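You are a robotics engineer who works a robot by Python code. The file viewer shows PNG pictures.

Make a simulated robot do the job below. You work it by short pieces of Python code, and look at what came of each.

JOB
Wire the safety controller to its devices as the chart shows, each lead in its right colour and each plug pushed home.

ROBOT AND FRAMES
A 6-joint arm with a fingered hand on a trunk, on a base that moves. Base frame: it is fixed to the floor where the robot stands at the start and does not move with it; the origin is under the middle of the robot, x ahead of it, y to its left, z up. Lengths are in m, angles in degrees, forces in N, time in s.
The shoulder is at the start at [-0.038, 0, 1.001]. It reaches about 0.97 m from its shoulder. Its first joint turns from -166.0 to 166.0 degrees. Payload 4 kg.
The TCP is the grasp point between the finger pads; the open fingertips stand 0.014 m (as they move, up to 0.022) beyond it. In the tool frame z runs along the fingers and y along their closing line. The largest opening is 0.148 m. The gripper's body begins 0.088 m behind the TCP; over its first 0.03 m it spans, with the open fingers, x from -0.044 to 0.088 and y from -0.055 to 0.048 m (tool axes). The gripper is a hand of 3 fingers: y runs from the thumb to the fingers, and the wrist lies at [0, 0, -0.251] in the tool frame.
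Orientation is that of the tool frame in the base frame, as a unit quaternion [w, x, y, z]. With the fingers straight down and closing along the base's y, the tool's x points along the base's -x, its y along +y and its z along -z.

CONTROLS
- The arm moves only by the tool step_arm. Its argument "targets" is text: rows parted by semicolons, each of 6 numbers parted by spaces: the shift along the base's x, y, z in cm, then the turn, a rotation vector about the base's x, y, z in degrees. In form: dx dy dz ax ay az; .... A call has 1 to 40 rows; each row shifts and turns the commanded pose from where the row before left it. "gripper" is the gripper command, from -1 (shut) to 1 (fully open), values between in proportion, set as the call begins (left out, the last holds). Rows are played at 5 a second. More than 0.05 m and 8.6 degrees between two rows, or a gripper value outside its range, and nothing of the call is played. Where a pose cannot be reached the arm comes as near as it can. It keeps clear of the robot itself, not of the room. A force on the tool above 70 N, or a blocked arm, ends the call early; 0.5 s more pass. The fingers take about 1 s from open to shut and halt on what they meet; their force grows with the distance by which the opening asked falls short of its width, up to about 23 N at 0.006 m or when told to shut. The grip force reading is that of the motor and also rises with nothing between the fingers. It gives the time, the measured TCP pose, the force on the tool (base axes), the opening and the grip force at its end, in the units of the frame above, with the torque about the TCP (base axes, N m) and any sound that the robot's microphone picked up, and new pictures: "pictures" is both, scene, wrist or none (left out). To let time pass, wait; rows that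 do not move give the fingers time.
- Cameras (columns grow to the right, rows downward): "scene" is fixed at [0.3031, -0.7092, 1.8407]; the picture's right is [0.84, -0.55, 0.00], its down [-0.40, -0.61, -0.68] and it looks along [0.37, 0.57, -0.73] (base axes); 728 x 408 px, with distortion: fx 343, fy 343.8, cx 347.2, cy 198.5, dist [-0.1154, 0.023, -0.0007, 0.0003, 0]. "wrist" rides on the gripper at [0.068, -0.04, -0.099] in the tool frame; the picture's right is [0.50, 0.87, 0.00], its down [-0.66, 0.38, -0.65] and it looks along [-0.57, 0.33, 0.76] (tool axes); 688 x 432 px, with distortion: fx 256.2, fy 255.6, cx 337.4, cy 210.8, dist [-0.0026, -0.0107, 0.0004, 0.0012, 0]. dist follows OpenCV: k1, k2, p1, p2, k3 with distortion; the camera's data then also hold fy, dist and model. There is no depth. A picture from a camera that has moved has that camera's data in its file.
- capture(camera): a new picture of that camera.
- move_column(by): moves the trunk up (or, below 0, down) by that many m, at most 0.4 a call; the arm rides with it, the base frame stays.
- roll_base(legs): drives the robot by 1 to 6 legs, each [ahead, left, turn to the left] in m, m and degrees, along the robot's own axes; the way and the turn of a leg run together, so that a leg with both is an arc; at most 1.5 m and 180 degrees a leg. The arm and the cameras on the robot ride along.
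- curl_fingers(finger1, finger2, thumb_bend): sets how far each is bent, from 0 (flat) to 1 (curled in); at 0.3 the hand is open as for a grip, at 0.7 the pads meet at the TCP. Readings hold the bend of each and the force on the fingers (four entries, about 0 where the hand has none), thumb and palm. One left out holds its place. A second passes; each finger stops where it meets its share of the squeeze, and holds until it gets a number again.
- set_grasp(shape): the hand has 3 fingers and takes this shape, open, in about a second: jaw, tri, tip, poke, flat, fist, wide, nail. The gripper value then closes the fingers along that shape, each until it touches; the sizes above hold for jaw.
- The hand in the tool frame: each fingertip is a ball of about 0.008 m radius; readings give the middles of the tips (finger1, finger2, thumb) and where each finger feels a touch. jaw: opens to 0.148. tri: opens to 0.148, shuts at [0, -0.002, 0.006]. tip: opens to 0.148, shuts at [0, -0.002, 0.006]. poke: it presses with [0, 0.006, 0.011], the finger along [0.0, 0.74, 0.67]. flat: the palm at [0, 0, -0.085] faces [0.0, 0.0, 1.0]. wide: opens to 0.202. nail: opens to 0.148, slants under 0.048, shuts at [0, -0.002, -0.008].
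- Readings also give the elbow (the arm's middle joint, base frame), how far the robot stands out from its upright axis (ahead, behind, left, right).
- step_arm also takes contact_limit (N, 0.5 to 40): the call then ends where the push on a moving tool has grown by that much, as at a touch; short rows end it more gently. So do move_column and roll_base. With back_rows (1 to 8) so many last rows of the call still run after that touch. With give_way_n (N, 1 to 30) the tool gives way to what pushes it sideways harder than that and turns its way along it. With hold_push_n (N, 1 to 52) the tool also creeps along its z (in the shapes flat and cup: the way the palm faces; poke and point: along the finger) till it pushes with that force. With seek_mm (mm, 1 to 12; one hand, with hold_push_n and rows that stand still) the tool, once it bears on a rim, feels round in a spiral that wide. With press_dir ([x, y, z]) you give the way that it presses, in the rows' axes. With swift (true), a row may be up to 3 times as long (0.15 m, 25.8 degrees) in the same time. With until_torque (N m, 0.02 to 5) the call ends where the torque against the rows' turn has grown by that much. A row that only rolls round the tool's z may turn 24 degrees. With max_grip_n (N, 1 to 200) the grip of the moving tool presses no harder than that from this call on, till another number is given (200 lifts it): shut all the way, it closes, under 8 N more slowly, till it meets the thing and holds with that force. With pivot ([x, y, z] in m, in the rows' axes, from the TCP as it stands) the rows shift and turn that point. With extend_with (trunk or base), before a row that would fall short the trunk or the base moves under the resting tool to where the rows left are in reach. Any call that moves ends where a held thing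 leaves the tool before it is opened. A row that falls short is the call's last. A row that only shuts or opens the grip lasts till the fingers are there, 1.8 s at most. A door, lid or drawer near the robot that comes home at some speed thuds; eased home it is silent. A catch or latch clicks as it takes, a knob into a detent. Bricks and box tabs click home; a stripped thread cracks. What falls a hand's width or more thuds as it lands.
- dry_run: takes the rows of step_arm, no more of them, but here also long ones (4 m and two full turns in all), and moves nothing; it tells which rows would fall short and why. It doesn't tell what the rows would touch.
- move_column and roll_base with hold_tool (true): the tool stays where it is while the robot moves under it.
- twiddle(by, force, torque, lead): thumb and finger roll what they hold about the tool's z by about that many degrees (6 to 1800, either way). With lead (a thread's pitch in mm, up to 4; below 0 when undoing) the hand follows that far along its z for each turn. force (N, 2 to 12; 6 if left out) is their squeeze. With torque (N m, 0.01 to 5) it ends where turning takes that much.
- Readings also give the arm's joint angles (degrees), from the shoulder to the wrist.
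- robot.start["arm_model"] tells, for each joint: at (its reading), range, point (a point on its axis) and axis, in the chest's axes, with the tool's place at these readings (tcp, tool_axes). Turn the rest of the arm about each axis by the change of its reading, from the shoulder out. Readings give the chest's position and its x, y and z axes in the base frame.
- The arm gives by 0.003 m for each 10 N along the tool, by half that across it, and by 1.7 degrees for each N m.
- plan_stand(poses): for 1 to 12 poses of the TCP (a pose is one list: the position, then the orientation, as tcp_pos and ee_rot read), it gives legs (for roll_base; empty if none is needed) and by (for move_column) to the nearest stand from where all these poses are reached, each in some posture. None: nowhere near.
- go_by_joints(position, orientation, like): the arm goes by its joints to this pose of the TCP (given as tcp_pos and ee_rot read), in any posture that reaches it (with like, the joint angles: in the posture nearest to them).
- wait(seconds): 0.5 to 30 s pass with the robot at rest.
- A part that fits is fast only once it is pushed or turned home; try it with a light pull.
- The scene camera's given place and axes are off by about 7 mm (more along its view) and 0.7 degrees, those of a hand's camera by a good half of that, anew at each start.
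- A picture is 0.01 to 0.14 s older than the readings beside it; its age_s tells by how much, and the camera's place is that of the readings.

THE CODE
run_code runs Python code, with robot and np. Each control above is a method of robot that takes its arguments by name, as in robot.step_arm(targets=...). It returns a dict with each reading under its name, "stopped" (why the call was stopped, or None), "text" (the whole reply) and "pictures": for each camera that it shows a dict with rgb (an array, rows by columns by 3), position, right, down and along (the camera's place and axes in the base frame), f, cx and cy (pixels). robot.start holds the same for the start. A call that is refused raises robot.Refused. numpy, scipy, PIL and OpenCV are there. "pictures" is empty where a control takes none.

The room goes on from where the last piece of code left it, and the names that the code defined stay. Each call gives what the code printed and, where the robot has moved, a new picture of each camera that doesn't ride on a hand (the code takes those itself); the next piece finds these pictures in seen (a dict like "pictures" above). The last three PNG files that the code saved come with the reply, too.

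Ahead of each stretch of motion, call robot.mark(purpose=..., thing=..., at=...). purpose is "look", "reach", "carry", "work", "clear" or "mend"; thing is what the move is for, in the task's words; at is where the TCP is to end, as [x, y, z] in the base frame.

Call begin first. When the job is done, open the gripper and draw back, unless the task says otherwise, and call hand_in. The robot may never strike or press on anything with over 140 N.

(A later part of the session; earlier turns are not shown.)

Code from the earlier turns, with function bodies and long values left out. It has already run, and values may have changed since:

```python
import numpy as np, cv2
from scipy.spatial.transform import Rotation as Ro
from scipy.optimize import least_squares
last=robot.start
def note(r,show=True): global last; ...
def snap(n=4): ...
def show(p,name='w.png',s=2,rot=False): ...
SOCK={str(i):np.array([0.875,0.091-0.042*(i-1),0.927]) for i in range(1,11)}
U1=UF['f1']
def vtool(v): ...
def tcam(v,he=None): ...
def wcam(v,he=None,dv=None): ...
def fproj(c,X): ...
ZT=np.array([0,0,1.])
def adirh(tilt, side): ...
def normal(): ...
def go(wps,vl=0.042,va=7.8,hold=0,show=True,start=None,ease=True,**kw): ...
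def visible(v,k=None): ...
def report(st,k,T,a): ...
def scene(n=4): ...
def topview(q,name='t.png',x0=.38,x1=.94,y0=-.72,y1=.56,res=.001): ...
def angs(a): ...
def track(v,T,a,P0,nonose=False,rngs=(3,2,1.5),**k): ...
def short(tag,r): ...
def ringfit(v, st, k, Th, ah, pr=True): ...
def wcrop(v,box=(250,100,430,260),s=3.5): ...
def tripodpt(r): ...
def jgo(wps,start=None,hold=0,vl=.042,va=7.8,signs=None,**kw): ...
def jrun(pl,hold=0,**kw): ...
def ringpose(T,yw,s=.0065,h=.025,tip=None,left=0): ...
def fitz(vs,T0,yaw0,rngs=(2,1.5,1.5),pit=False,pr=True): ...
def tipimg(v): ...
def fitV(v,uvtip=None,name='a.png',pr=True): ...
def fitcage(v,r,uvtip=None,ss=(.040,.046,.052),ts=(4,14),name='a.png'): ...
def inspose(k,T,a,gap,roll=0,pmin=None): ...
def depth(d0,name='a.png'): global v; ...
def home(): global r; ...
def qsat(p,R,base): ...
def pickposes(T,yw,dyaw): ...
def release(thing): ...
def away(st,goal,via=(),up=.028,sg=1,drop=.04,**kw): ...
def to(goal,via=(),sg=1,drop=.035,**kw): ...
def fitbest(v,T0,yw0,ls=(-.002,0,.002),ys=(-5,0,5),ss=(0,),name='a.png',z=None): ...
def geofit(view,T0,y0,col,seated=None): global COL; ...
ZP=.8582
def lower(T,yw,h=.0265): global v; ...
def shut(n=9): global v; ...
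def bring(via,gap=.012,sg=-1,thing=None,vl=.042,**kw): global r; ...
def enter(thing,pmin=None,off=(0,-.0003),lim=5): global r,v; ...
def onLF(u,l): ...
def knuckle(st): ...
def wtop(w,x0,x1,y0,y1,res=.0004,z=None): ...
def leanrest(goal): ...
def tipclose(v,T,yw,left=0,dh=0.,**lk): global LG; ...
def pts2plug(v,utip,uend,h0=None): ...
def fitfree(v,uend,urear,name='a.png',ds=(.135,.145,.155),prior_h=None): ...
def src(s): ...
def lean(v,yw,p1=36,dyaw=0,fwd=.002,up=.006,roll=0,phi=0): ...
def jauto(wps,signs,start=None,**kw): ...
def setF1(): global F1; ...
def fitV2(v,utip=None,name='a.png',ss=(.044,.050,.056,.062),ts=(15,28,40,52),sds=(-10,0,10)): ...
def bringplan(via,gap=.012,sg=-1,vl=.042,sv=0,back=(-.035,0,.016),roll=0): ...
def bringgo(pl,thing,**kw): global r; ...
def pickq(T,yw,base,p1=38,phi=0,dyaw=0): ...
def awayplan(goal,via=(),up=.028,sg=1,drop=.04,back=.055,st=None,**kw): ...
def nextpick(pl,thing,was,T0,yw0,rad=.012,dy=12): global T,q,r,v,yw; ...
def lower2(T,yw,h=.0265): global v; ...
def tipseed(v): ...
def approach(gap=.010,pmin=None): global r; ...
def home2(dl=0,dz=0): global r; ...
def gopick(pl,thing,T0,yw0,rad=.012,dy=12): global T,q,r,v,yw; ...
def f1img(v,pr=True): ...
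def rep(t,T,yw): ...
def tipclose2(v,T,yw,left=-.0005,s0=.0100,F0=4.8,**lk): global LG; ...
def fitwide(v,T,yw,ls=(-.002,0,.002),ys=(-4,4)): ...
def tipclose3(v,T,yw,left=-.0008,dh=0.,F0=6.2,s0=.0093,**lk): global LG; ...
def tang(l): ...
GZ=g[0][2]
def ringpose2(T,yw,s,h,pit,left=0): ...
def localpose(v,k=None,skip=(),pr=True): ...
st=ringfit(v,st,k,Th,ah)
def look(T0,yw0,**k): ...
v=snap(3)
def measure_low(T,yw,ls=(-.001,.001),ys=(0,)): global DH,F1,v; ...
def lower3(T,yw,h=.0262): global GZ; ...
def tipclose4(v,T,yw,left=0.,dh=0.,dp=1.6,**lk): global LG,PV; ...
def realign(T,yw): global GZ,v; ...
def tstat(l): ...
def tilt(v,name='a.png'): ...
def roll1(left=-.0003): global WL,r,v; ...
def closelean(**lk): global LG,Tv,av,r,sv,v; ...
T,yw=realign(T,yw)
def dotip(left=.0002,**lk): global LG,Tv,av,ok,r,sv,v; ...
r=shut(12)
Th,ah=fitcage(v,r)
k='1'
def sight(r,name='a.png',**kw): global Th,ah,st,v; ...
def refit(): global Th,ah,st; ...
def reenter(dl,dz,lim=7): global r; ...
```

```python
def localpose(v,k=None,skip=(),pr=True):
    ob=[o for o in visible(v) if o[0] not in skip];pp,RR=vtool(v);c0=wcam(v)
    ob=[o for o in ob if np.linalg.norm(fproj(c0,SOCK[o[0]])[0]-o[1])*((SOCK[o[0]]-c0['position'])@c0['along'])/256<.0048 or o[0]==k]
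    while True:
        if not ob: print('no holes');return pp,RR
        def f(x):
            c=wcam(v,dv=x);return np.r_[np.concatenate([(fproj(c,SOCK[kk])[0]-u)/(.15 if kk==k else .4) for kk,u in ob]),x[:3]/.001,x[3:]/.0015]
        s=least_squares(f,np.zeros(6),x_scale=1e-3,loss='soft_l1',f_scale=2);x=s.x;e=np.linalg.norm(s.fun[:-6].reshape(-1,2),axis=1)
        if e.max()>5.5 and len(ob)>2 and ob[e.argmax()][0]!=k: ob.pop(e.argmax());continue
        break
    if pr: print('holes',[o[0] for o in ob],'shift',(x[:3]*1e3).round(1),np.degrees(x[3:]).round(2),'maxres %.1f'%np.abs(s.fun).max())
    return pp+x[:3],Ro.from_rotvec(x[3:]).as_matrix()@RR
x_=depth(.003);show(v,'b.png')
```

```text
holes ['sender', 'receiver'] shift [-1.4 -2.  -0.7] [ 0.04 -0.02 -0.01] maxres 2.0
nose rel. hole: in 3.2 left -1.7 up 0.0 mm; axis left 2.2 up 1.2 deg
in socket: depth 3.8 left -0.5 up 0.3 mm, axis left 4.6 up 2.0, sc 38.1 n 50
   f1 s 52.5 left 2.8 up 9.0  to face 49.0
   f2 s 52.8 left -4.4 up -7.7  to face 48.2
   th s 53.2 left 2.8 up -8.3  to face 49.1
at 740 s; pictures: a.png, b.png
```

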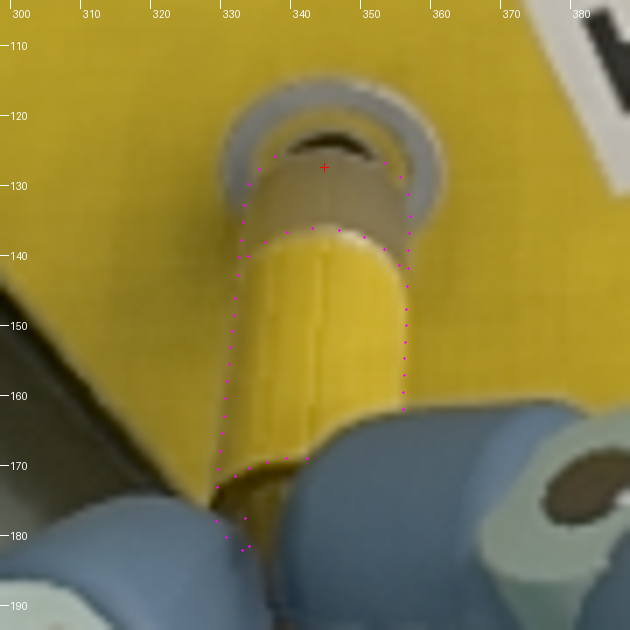

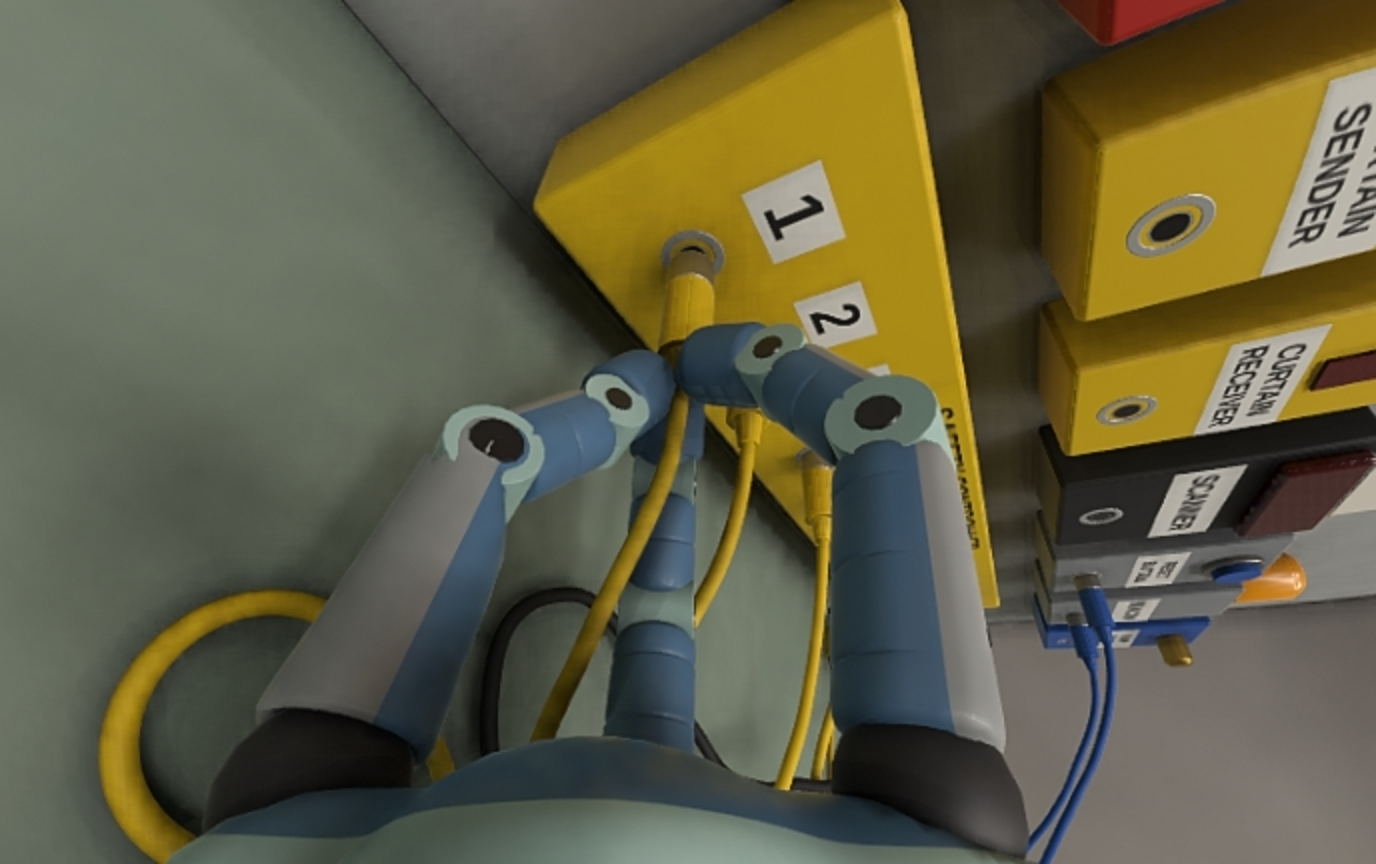

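```python
ok=home2(.0025,.0008)
if ok: release('yellow plug in port 1')
q=scene();topview(q,'t.png')
```

```text
push 2 | t 742.0 stop True F [-4.3, 0.4, 1.3] ff [11.2, 0.1, 0.0, 0.0, 0.0, 0.1] ['heard: snap']
pull -4.7 mm [3.3, -0.1, 0.3] [8.9, 0.0, 0.0, 0.0, 0.1, 0.1]
holes ['sender', 'receiver'] shift [-1.6 -1.3  0.1] [ 0.04 -0.02 -0.  ] maxres 1.6
nose rel. hole: in 8.1 left 1.3 up 0.7 mm; axis left 2.3 up 1.3 deg
in socket: depth 7.4 left 0.1 up 0.0 mm, axis left 0.3 up -0.5, sc 40.2 n 47
   f1 s 51.6 left 1.6 up 7.8  to face 44.1
   f2 s 50.7 left -5.7 up -8.9  to face 43.3
   th s 51.6 left 1.4 up -9.5  to face 44.2
HOLDS
opened [0.53, 0.64, 0.65] [0.0, 0.2, -1.3] [0.1, 0.0, 0.1, 0.0, 0.0, 0.0]
at 745 s; pictures: scene, a.png, t.png
```

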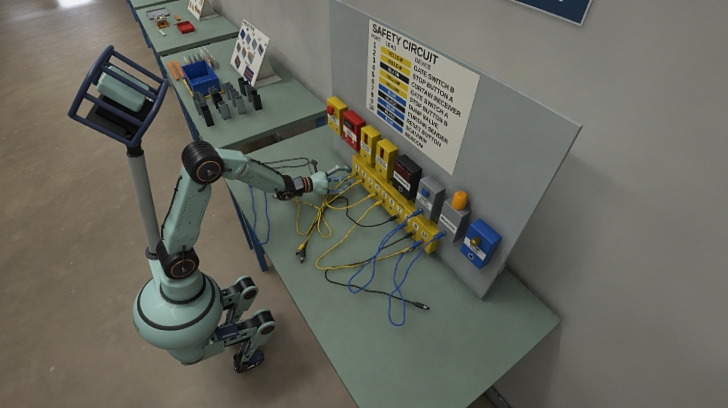

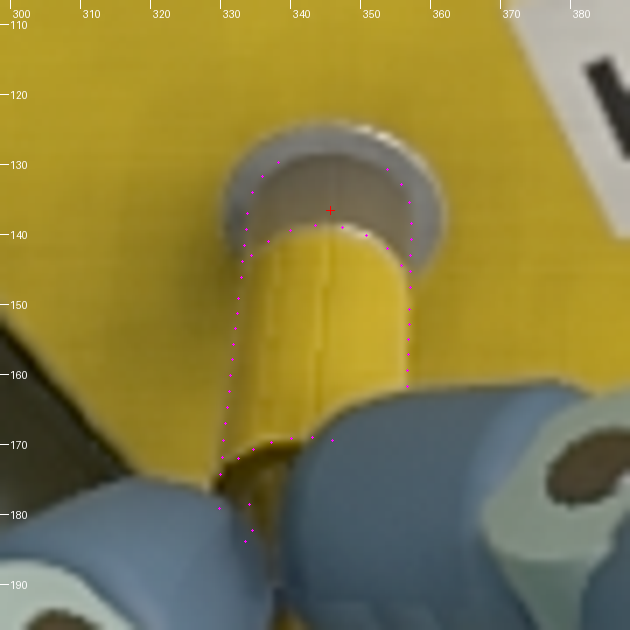

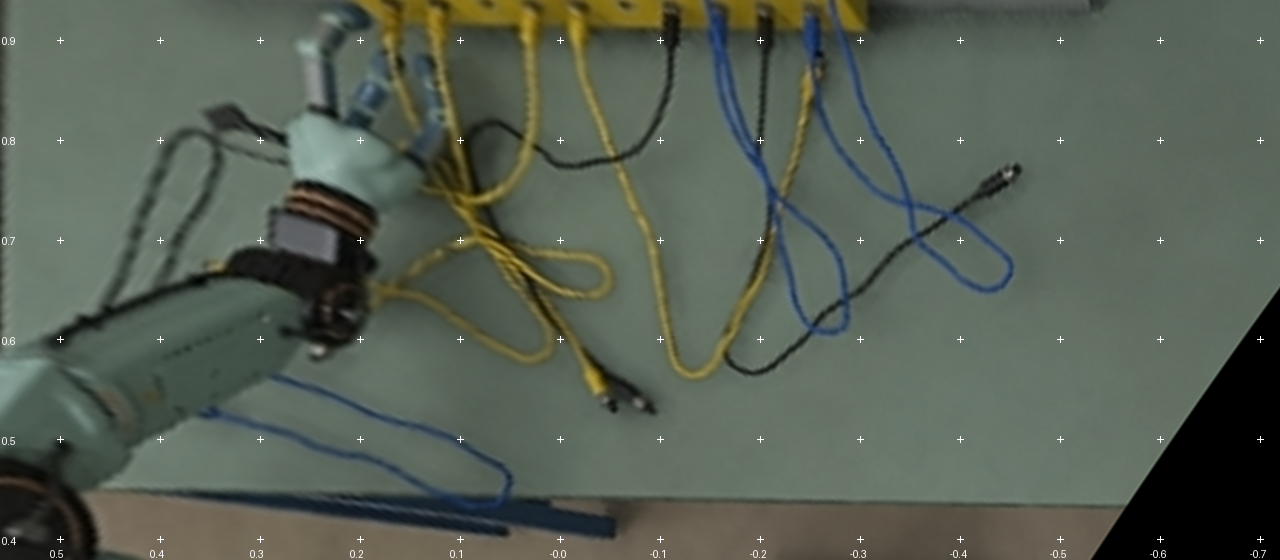

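```python
COL='black';T0=np.array([.495,.502,ZP]);yw0=165
goal=ringpose(T0,yw0,s=.009,h=.045)
pl=awayplan(goal,via=[[.72,.22,1.0],[.60,.42,.98]],drop=.035)
if pl: gopick(pl,'black lead',T0,yw0,rad=.018,dy=16)
```

```text
rows 27 q end [-45.  13.  85.  -4.  76. -59.] J4 [22, 21, 20, 18, 17, 15, 14, 14, 14, 14, 14, 12, 11, 10, 9, 8, 7, 5, 4, 3, 2, 1, 0, -1, -2, -3, -4] J5 [-41, -35, -29, -24, -18, -13, -7, -2, 3, 7, 12, 17, 21, 25, 30, 34, 38, 42, 46, 50, 54, 58, 62, 66, 70, 74, 76] J6 range -59.0 43.0 pitch [10, 13, 16, 19, 21, 24, 26, 28, 31, 34, 37, 39, 42, 45, 48, 51, 54, 57, 60, 63, 67, 70, 74, 77, 81, 83, 82]
max x [0.871, 0.85, 0.829, 0.812, 0.797, 0.782, 0.767, 0.751, 0.737, 0.723, 0.712, 0.702, 0.693, 0.684, 0.678, 0.673, 0.668, 0.662, 0.655, 0.648, 0.64, 0.631, 0.622, 0.612, 0.607, 0.618, 0.625] 
lowest mm [42, 59, 70, 79, 87, 95, 104, 110, 113, 113, 114, 114, 112, 111, 110, 108, 107, 106, 104, 100, 92, 84, 75, 67, 55, 37, 28]
[[0.846, 0.12, 0.926], [0.823, 0.12, 0.945], [0.8, 0.126, 0.957], [0.781, 0.141, 0.966], [0.766, 0.161, 0.975], [0.751, 0.18, 0.983], [0.736, 0.199, 0.991], [0.722, 0.218, 0.997], [0.71, 0.237, 0.998], [0.698, 0.256, 0.996], [0.687, 0.275, 0.995], [0.676, 0.293, 0.993], [0.665, 0.311, 0.991], [0.655, 0.329, 0.989], [0.644, 0.346, 0.987], [0.634, 0.363, 0.986], [0.624, 0.38, 0.984], [0.614, 0.397, 0.982], [0.604, 0.413, 0.98], [0.594, 0.427, 0.974], [0.584, 0.44, 0.965], [0.574, 0.453, 0.956], [0.564, 0.466, 0.947], [0.554, 0.478, 0.938], [0.548, 0.486, 0.924], [0.546, 0.488, 0.906], [0.546, 0.488, 0.896]]
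moved | t 751.2 None err mm 1.4 deg 0.3 q [-45.3, 12.6, 0.0, 85.0, -3.6, 76.0, -59.2] F [-0.2, -0.4, 0.3] ff [0.0, 0.0, 0.0, 0.1, 0.1, 0.0] []
seek score 0.96 [0.498  0.505  0.8582] 165.0
plug tip [0.4962 0.5081] yaw 165.0 69 66 sc [61, 60, 60, 60, 40, 40]
plug tip [0.4963 0.5081] yaw 165.0 70 67 sc [61, 60, 60, 60, 53]
at 754 s; pictures: scene, a.png, b.png, t.png
```

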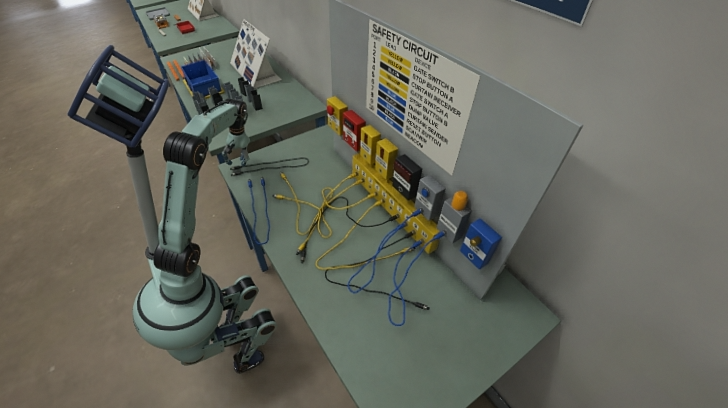

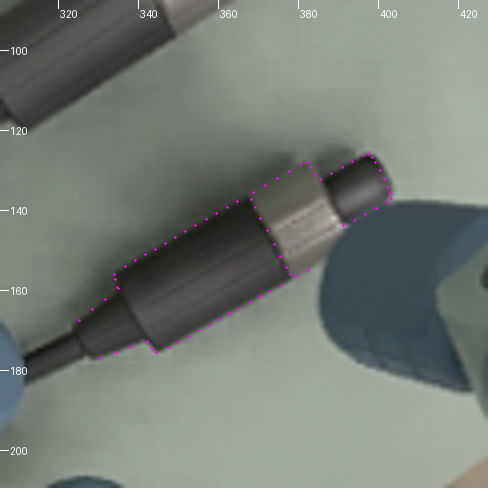

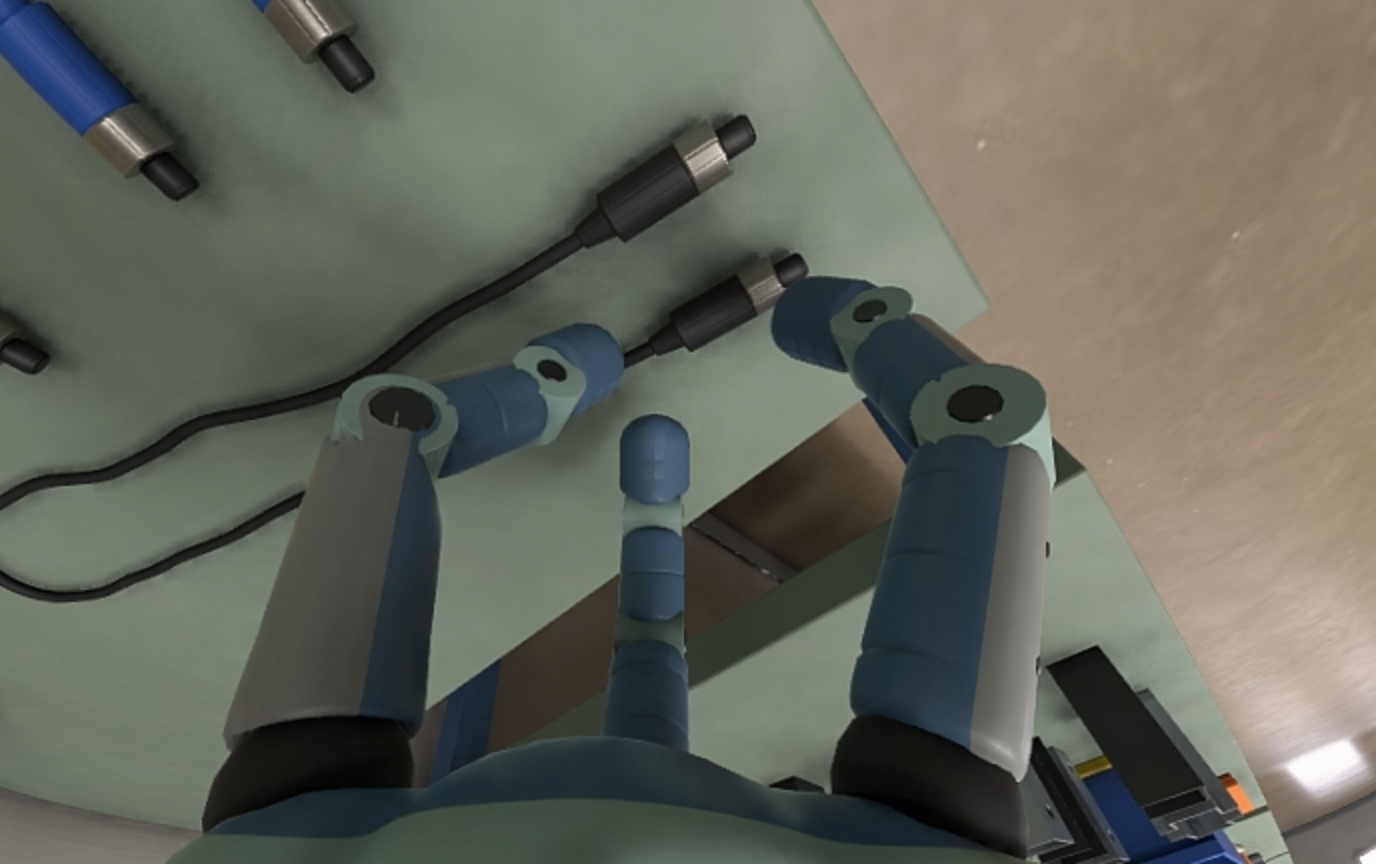

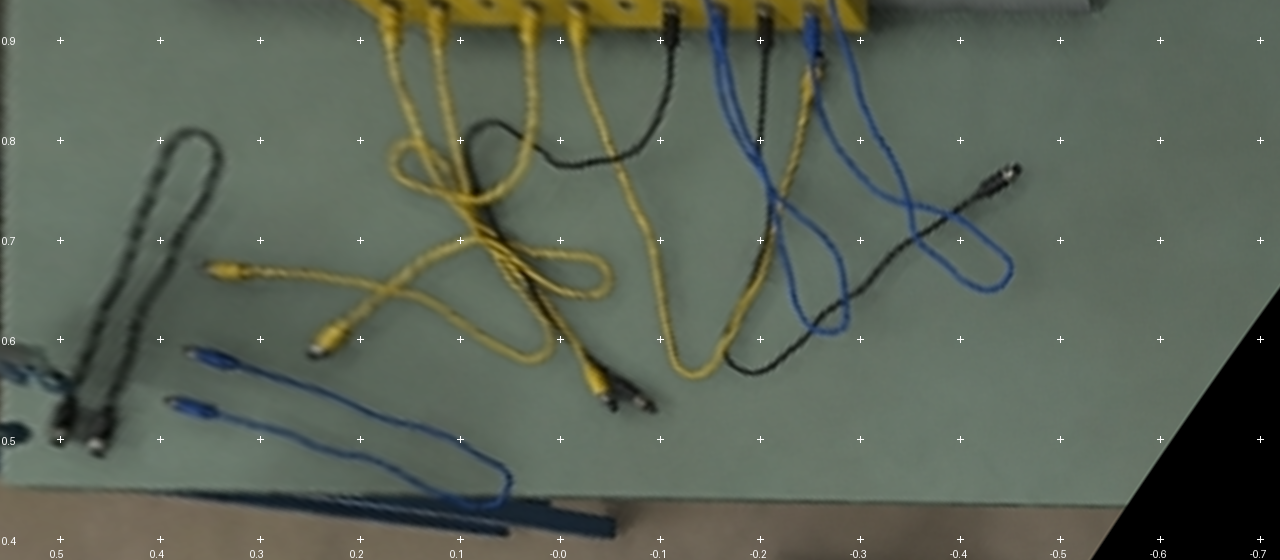

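```python
S0=.0092
def lower3(T,yw,h=.0272):
    global GZ
    g=ringpose(T,yw,s=S0+.0003,h=h);p,R=vtool(v);d=p-g[0];GZ=g[0][2]
    robot.mark(purpose='reach',thing='%s lead'%COL,at=list(map(float,g[0])))
    r=go([(g[0]+[d[0]*.25,d[1]*.25,min(.012,d[2]*.7)],g[1]),(g[0]+[0,0,.005],g[1]),g],vl=.012,va=4,start=(p,R),hold=1,show=False)
    return measure_low(T,yw)
T,yw=lower3(T,yw)
base=last['robot x, y, heading'][:2]
for p1,phi in((35,-10),(36,-14)): print(p1,phi,*pickq(T,yw,base,p1,phi))
```

```text
plug tip [0.4958 0.5075] yaw 164.9 54 54 sc [51, 51, 50, 43, 33, 33]
plug tip [0.4958 0.5075] yaw 164.9 54 54 sc [51, 51, 51, 46, 32]
f1 s 9.3 left -0.2 up 18.5
f2 s 59.5 left -14.7 up 11.4
th s 59.3 left 14.6 up 12.2
tip [0.4956 0.5069 0.8593] yaw 165.0 pitch -0.0 55 54 bias [-0.23]
f1 from picture r 43.6 left 0.6 (reading 42.2 -0.6) score 4.3
z offset -0.7 fitz 1.1 -> dh -0.4 F1 42.3
35 -10 [[-46, 14, 89, -4, 72, -58]] [[-28, 32, 70, 35, 104, -84], [-28, 32, 70, -145, -104, 96]]
36 -14 [[-46, 14, 89, -4, 72, -58]] [[-27, 31, 72, 36, 101, -88], [-27, 31, 72, -144, -101, 91]]
at 756 s; pictures: scene, a.png, b.png
```

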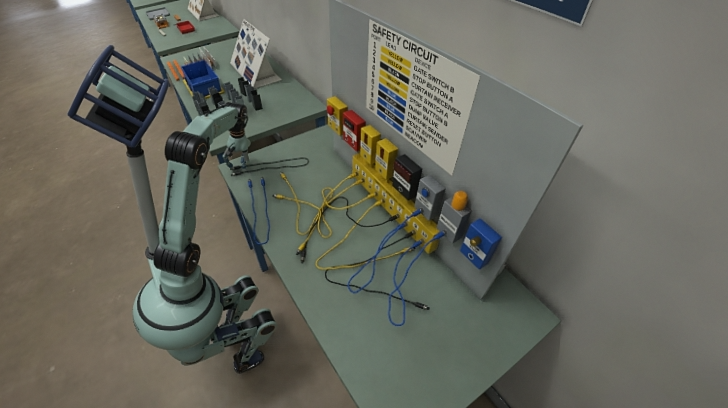

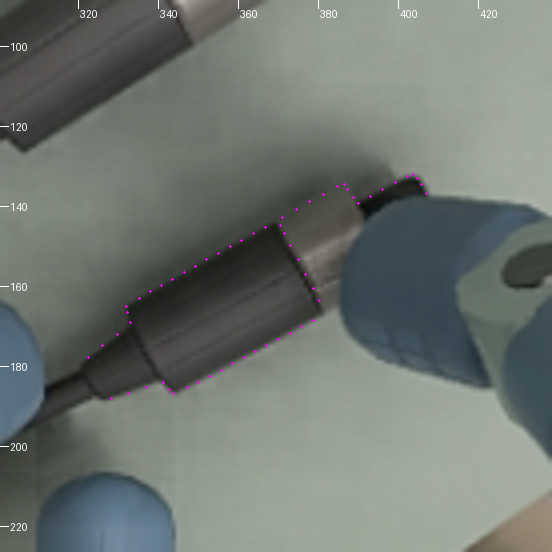

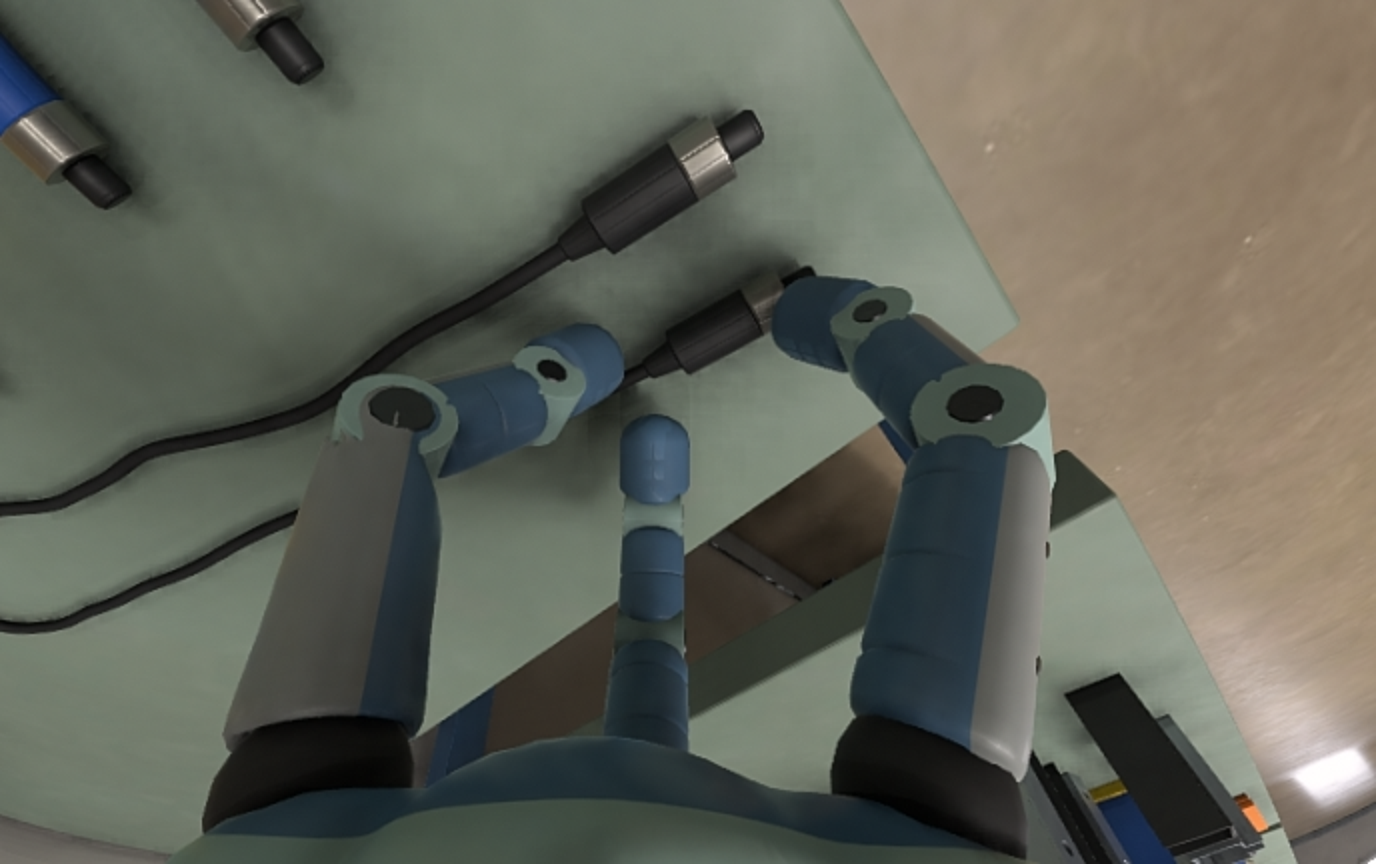

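```python
F1=U1*.0429+ZT*.006;DH=-.0002
dotip(left=0.,p1=35,phi=-10,up=.007,fwd=0.)
```

```text
n 13 q end [-27.  33.  68.  35. 104. -84.] min [-46.  14.  68.  -4.  72. -84.] max [-27.  33.  88.  35. 104. -58.] maxstep [3. 4. 3. 7. 5. 5.] err 0.000
dry: every row is in reach
moved | t 763.8 None err mm 1.4 deg 0.6 q [-27.5, 32.8, 0.0, 68.1, 34.6, 104.1, -84.3] F [0.3, 0.1, 0.2] ff [0.1, 0.1, 0.1, 0.1, 0.0, 0.0] []
760.2 [6.3, 0.0, 0.1, 0.1, 0.1, 0.0] h [20.8 12.9 13.4] s 3.3 l -3.6 back 25 left -4 d 5.6
761.6 [4.3, 0.0, 0.1, 0.0, 0.0, 0.0] h [20.2 14.  14.1] s 5.1 l -1.7 back 22 left 1 d 6.5
True
in V: s 47.8 left 0.4 above 10.3 tilt 32.4 side -1.8 low 19.7 world pitch -3 sc [79, 79, 79, 79, 79]
at 764 s; pictures: scene, b.png, a.png
```

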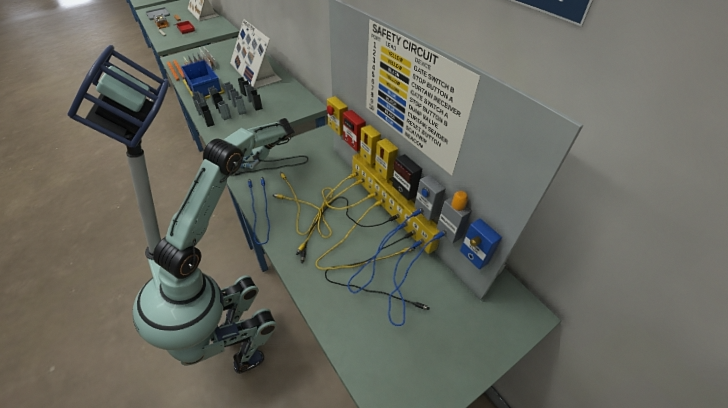

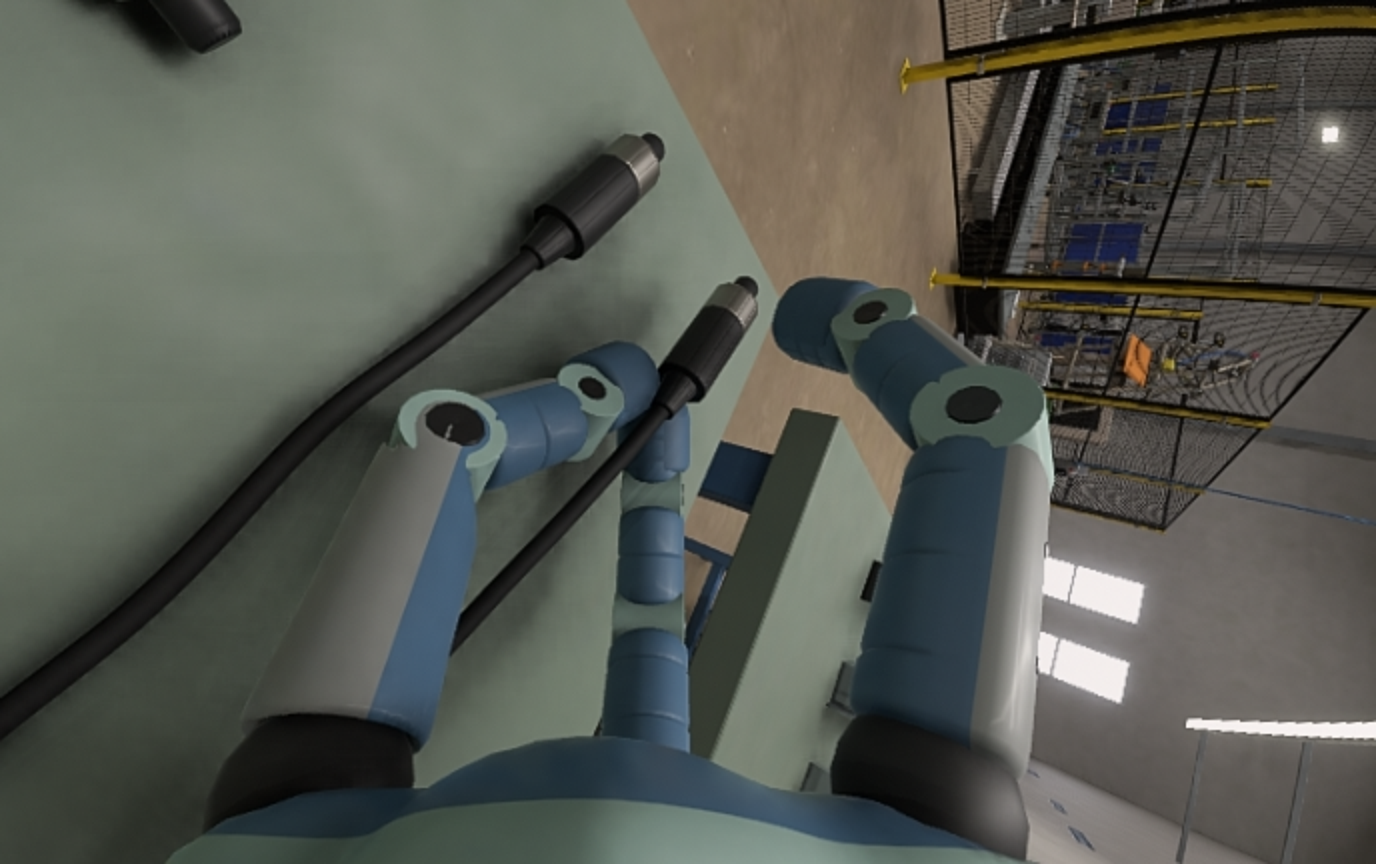

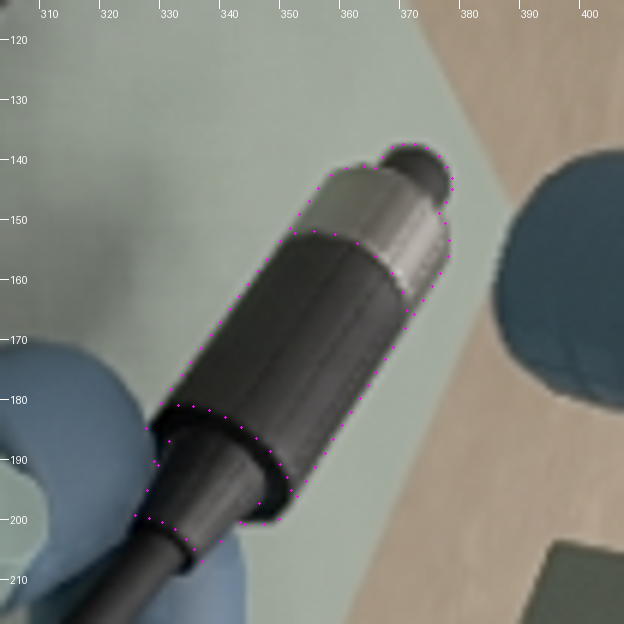

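```python
r=shut(12);Th,ah=fitcage(v,r);print(Th,angs(ah))
def settled():
    # the pose in the grip that plugs settle to on the way
    global Th,ah
    t,s=angs(ah);a1=adirh(np.radians(max(5.,t-5.)),np.radians(s));P0=tripodpt(last);Th=Th+(a1-ah)*((Th-P0)@ah)+a1*.001;ah=a1
Th0,ah0=Th.copy(),ah.copy()
k='3';p,R=vtool(v)
pl=bringplan([list(p+[0.004,-.003,.045]),[.60,.42,1.0],[.67,.26,1.03],[.735,.09,.995]],gap=.016,vl=.04,back=(-.035,0.003,.028))
if pl: print('nose',[np.round(x[0]+x[1]@Th,3).tolist() for x in pl[0]]);print('wrist',[np.round(x[0]-x[1][:,2]*.251,2).tolist() for x in pl[0]])
```

```text
769.1 [10.1, 0.0, 0.0, 0.1, 0.0, 0.1] [[0.0154, 0.0077, 0.0045], [-0.0039, 0.0039, 0.0066], [0.0001, -0.0034, 0.0061]] [1.1, 0.4, 1.8] 13.9
cage: tip [0.0093 0.0034 0.0553] tilt 3.7 side 3.8 s 48.9 off l 1.4 h 0.6 sc [(41, 49), (41, 49), (41, 49), (41, 48), (41, 48)]
[0.00932063 0.0033731  0.05530468] (np.float64(3.672123827464051), np.float64(3.837572157711074))
7.2 11.0 would fall short: row 23 (row 23: the arm can't take that pose from this posture; short by 0.015 m and 3.0 deg
7.2 7.0 would fall short: row 23 (row 23: the arm can't take that pose from this posture; short by 0.015 m and 3.0 deg
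7.5 11.0 would fall short: row 22, 23, 24, 25 (row 22: the arm can't take that pose from this posture; short by 0.012 m
7.8 7.0 would fall short: row 21 (row 21: the arm can't take that pose from this posture; short by 0.03 m and 7.0 degr
rows 28 q end [ 14.  10. 120. -13. -46.  70.] J4 [34, 32, 30, 29, 27, 25, 24, 22, 20, 18, 16, 14, 13, 11, 9, 7, 4, 2, 0, 0, 0, 0, -1, -4, -8, -11, -13, -13] J5 [102, 97, 93, 88, 84, 80, 75, 71, 66, 61, 56, 52, 47, 42, 36, 31, 25, 19, 13, 6, -1, -8, -15, -24, -33, -41, -47, -46] J6 range -82.0 70.0 pitch [37, 43, 48, 52, 55, 58, 61, 62, 62, 61, 60, 58, 55, 52, 49, 45, 42, 38, 35, 31, 28, 24, 21, 17, 14, 12, 8, 8]
max x [0.78, 0.761, 0.743, 0.727, 0.71, 0.693, 0.675, 0.659, 0.663, 0.666, 0.67, 0.672, 0.674, 0.676, 0.678, 0.679, 0.688, 0.697, 0.708, 0.719, 0.73, 0.741, 0.753, 0.768, 0.785, 0.805, 0.829, 0.846] 
lowest mm [18, 38, 55, 68, 81, 93, 106, 119, 130, 136, 139, 143, 146, 150, 154, 155, 153, 147, 139, 131, 123, 115, 105, 89, 68, 49, 34, 31]
nose [[0.503, 0.512, 0.859], [0.509, 0.513, 0.874], [0.518, 0.511, 0.887], [0.529, 0.504, 0.898], [0.541, 0.494, 0.908], [0.555, 0.484, 0.918], [0.568, 0.474, 0.93], [0.582, 0.463, 0.942], [0.597, 0.45, 0.952], [0.611, 0.433, 0.958], [0.625, 0.415, 0.962], [0.639, 0.395, 0.966], [0.653, 0.374, 0.971], [0.667, 0.353, 0.977], [0.681, 0.331, 0.983], [0.695, 0.307, 0.99], [0.709, 0.283, 0.994], [0.722, 0.256, 0.995], [0.735, 0.227, 0.993], [0.748, 0.197, 0.991], [0.761, 0.166, 0.989], [0.774, 0.134, 0.987], [0.787, 0.101, 0.982], [0.803, 0.072, 0.969], [0.821, 0.048, 0.951], [0.842, 0.034, 0.933], [0.868, 0.03, 0.919], [0.885, 0.03, 0.916]]
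wrist [[0.73, 0.41, 1.04], [0.71, 0.41, 1.08], [0.69, 0.39, 1.11], [0.68, 0.38, 1.13], [0.66, 0.36, 1.16], [0.64, 0.34, 1.18], [0.62, 0.33, 1.19], [0.61, 0.31, 1.21], [0.59, 0.3, 1.22], [0.57, 0.29, 1.22], [0.56, 0.27, 1.22], [0.54, 0.26, 1.22], [0.53, 0.25, 1.22], [0.52, 0.24, 1.22], [0.51, 0.22, 1.21], [0.5, 0.21, 1.21], [0.49, 0.2, 1.2], [0.49, 0.19, 1.18], [0.49, 0.18, 1.16], [0.49, 0.17, 1.15], [0.49, 0.15, 1.13], [0.49, 0.14, 1.11], [0.5, 0.12, 1.08], [0.51, 0.1, 1.06], [0.52, 0.08, 1.02], [0.54, 0.07, 0.99], [0.56, 0.05, 0.96], [0.58, 0.05, 0.95]]
at 773 s; pictures: scene, b.png, a.png
```

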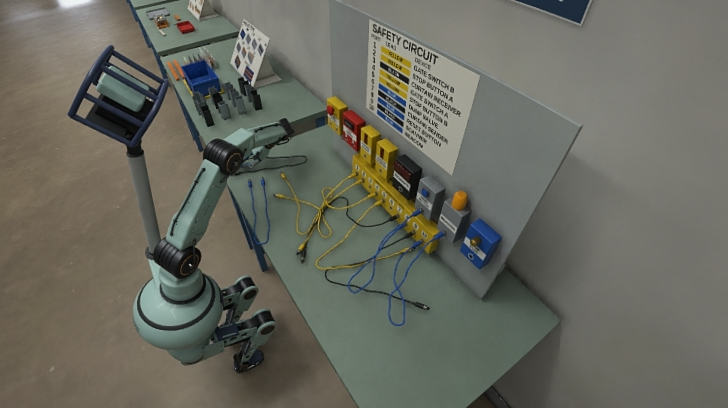

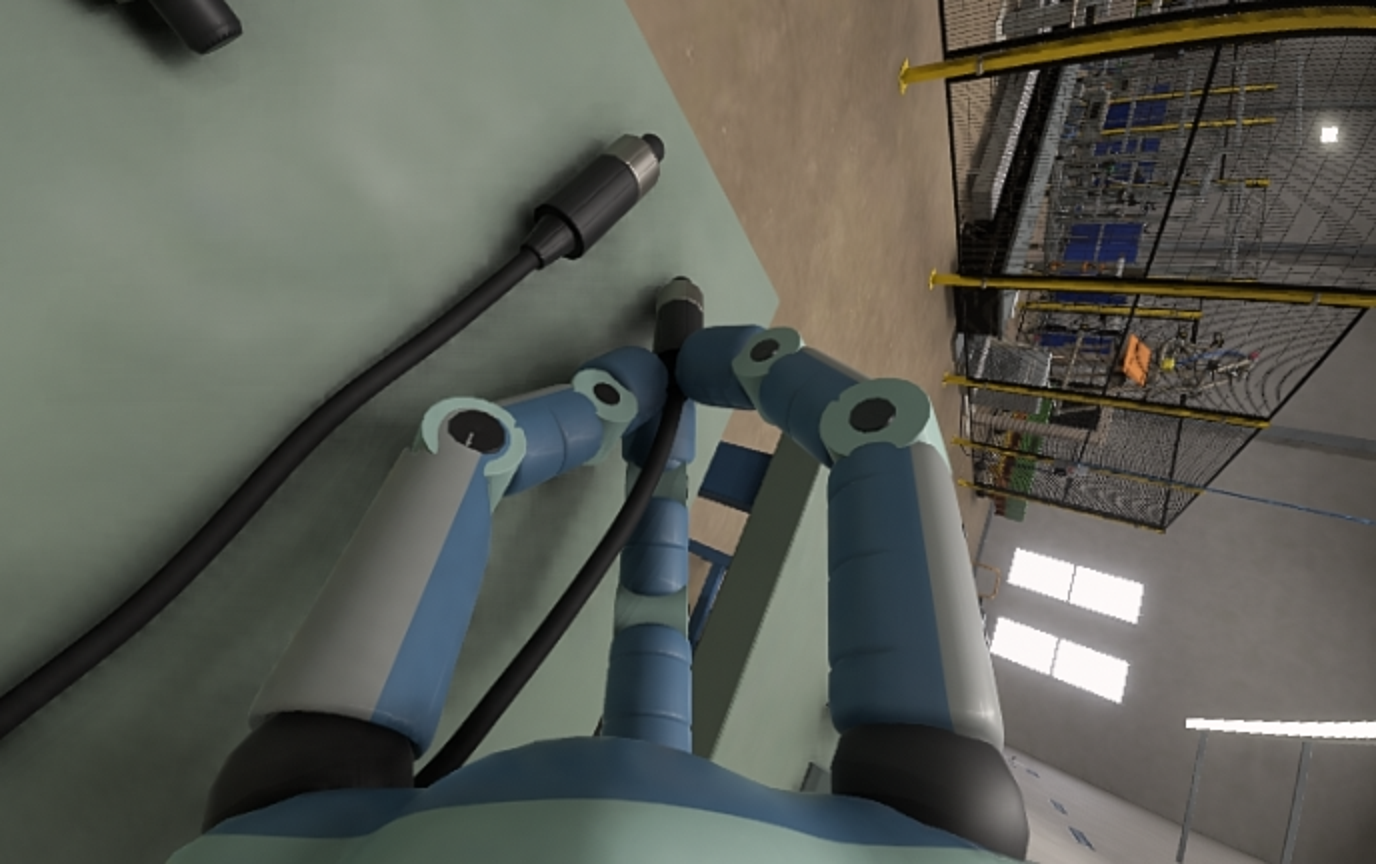

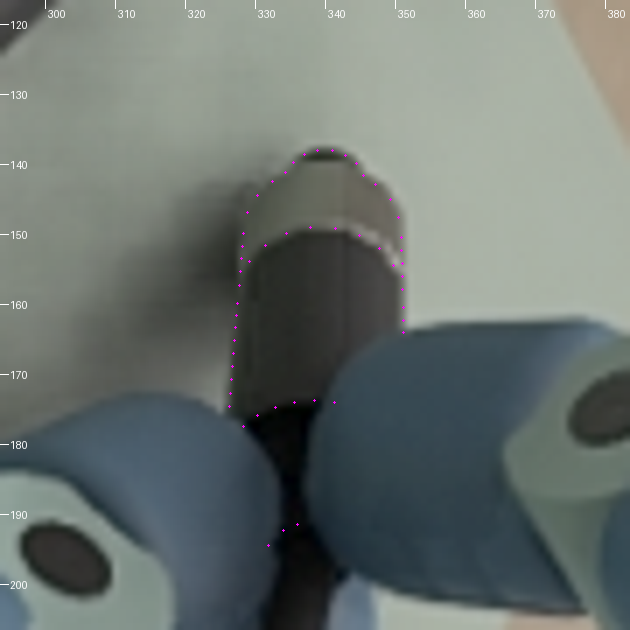

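```python
def bringgo(pl,thing,gap=.016,**kw):
    global r,v
    robot.mark(purpose='carry',thing=thing,at=list(map(float,pl[0][-1][0])))
    r=jrun(pl,hold=1,**kw)
    if not r['stopped'] and jgo.err>.012 and 'out of reach' in r['text']:
        v=snap(1);pl=bringplan([],gap=gap,vl=.034,back=(-.035,0,.025))
        if pl is None: show(v,'b.png');return None
        r=jrun(pl,hold=1,**kw)
    if r['stopped']: 
        v=snap(2);show(v,'b.png');return None
    return sight(r)
e=bringgo(pl,'black lead to port 3');print(last['fingertips'])
```

```text
moved | t 777.8 None err mm 202.4 deg 43.1 q [-1.5, -21.3, 0.0, 125.3, 11.1, 1.0, 12.0] F [-0.2, -0.6, 0.3] ff [7.6, 0.0, 0.1, 0.0, 0.0, 0.1] ["out of reach, approached as far as the arm can: row 21 (row 21: the arm can't take that pose from this posture; short by 0.005 m and 1.0 degrees)"]
rows 8 q end [ 14.  10. 120. -13. -46.  70.] J4 [25, 23, 16, 8, -1, -8, -13, -13] J5 [-3, -11, -19, -27, -35, -42, -48, -46] J6 range 1.0 70.0 pitch [27, 24, 21, 17, 14, 11, 8, 8]
max x [0.734, 0.749, 0.763, 0.777, 0.791, 0.809, 0.831, 0.846] 
lowest mm [118, 102, 86, 70, 56, 43, 33, 31]
moved | t 779.9 None err mm 1.8 deg 0.3 q [14.0, 10.4, 0.0, 120.4, -12.4, -46.4, 69.7] F [0.5, 0.0, 0.2] ff [7.9, 0.0, 0.0, 0.1, 0.0, 0.0] []
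tip tool [0.0112 0.0038 0.055 ] uv [341.8 141.3] tilt 5.4 side 4.7 s 0.0489 pinch-axis l 1.1 h 0.3 sc 44.8 49 bias [-0.02]
holes ['3', 'receiver', 'scanner'] shift [-1.3  0.6 -0.2] [-0.   -0.04  0.  ] maxres 2.5
ring shift mm [-0.02  0.1   0.03] pts [48, 41] score 232
nose rel. hole: in -16.7 left -0.3 up 0.5 mm; axis left 0.6 up -3.7 deg
[[0.0142, 0.0076, 0.0044], [-0.0025, 0.0046, 0.0071], [0.0004, -0.0025, 0.0054]]
at 780 s; pictures: scene, b.png, a.png
```

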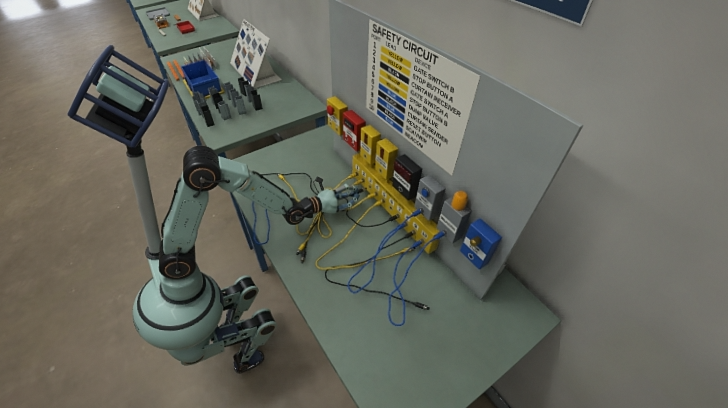

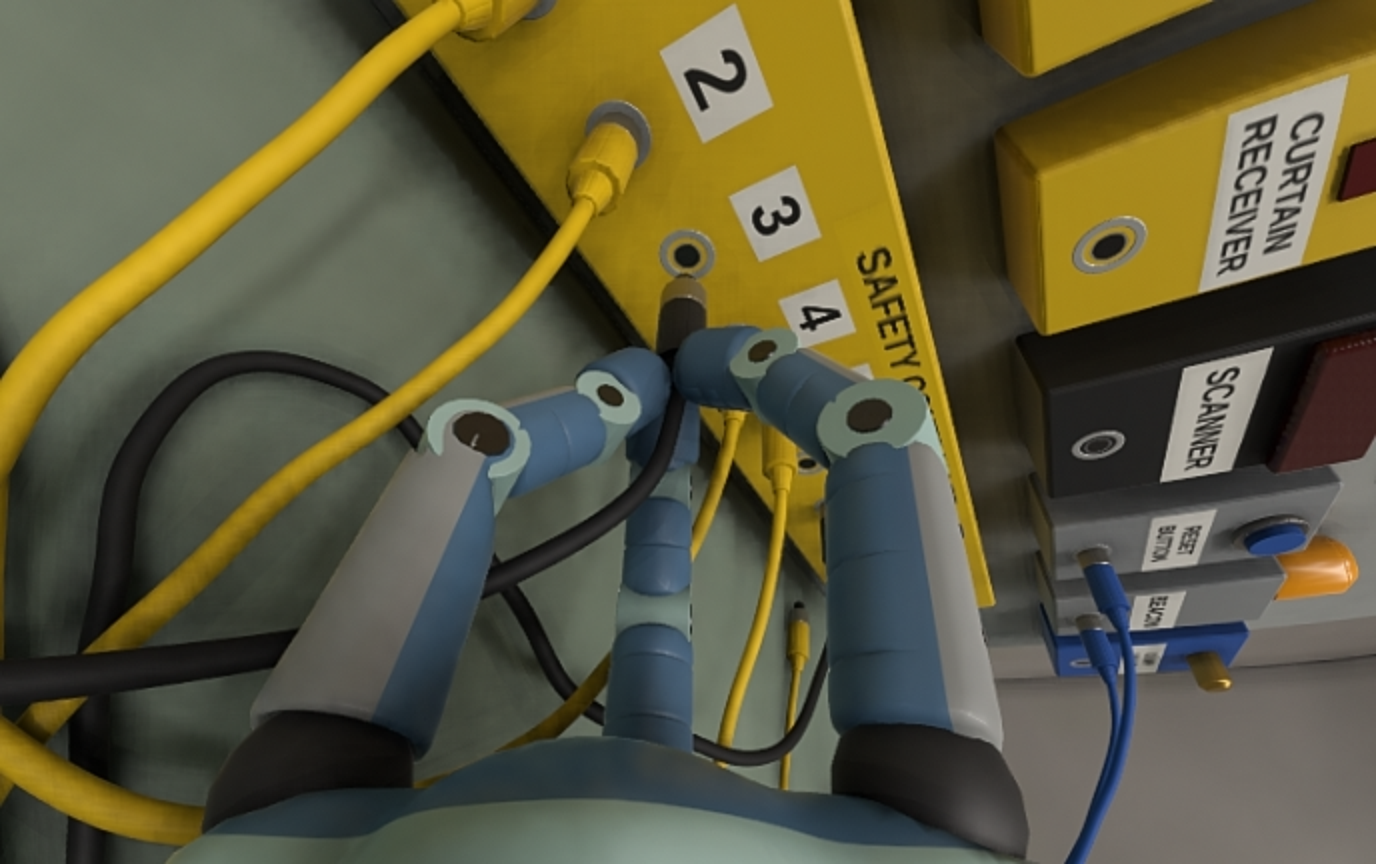

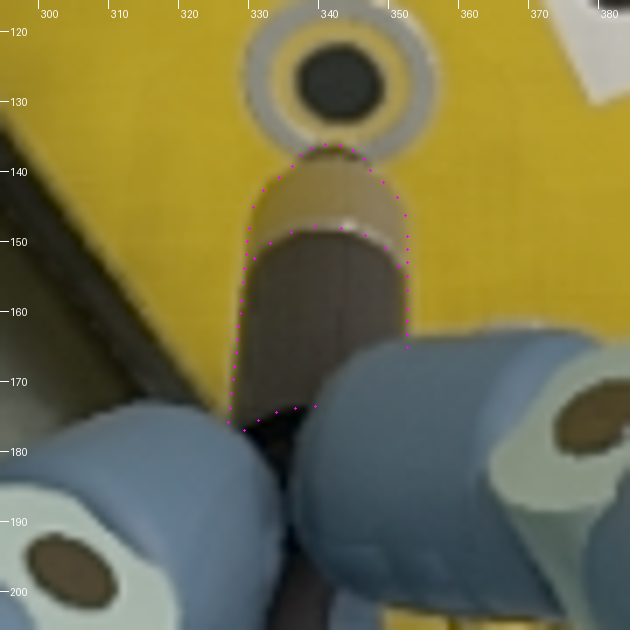

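```python
x_=enter('black plug into port 3',pmin=8.3,off=(0,-.0002),lim=6)
```

```text
push 1 | t 783.1 stop True F [1.3, 0.6, 0.8] ff [8.3, 0.0, 0.0, 0.0, 0.1, 0.0] []
holes ['6', 'receiver', 'scanner'] shift [-1.6 -0.7 -0.4] [ 0.02 -0.02  0.01] maxres 1.6
nose rel. hole: in 3.3 left -0.5 up 0.4 mm; axis left 0.1 up -2.8 deg
in socket: depth 1.7 left -0.5 up 0.2 mm, axis left -1.5 up -4.2, sc 31.7 n 41
   f1 s 48.6 left 1.0 up 8.4  to face 46.2
   f2 s 47.3 left -4.9 up -7.7  to face 46.2
   th s 48.7 left 2.8 up -8.6  to face 47.4
at 784 s; pictures: scene, a.png
```

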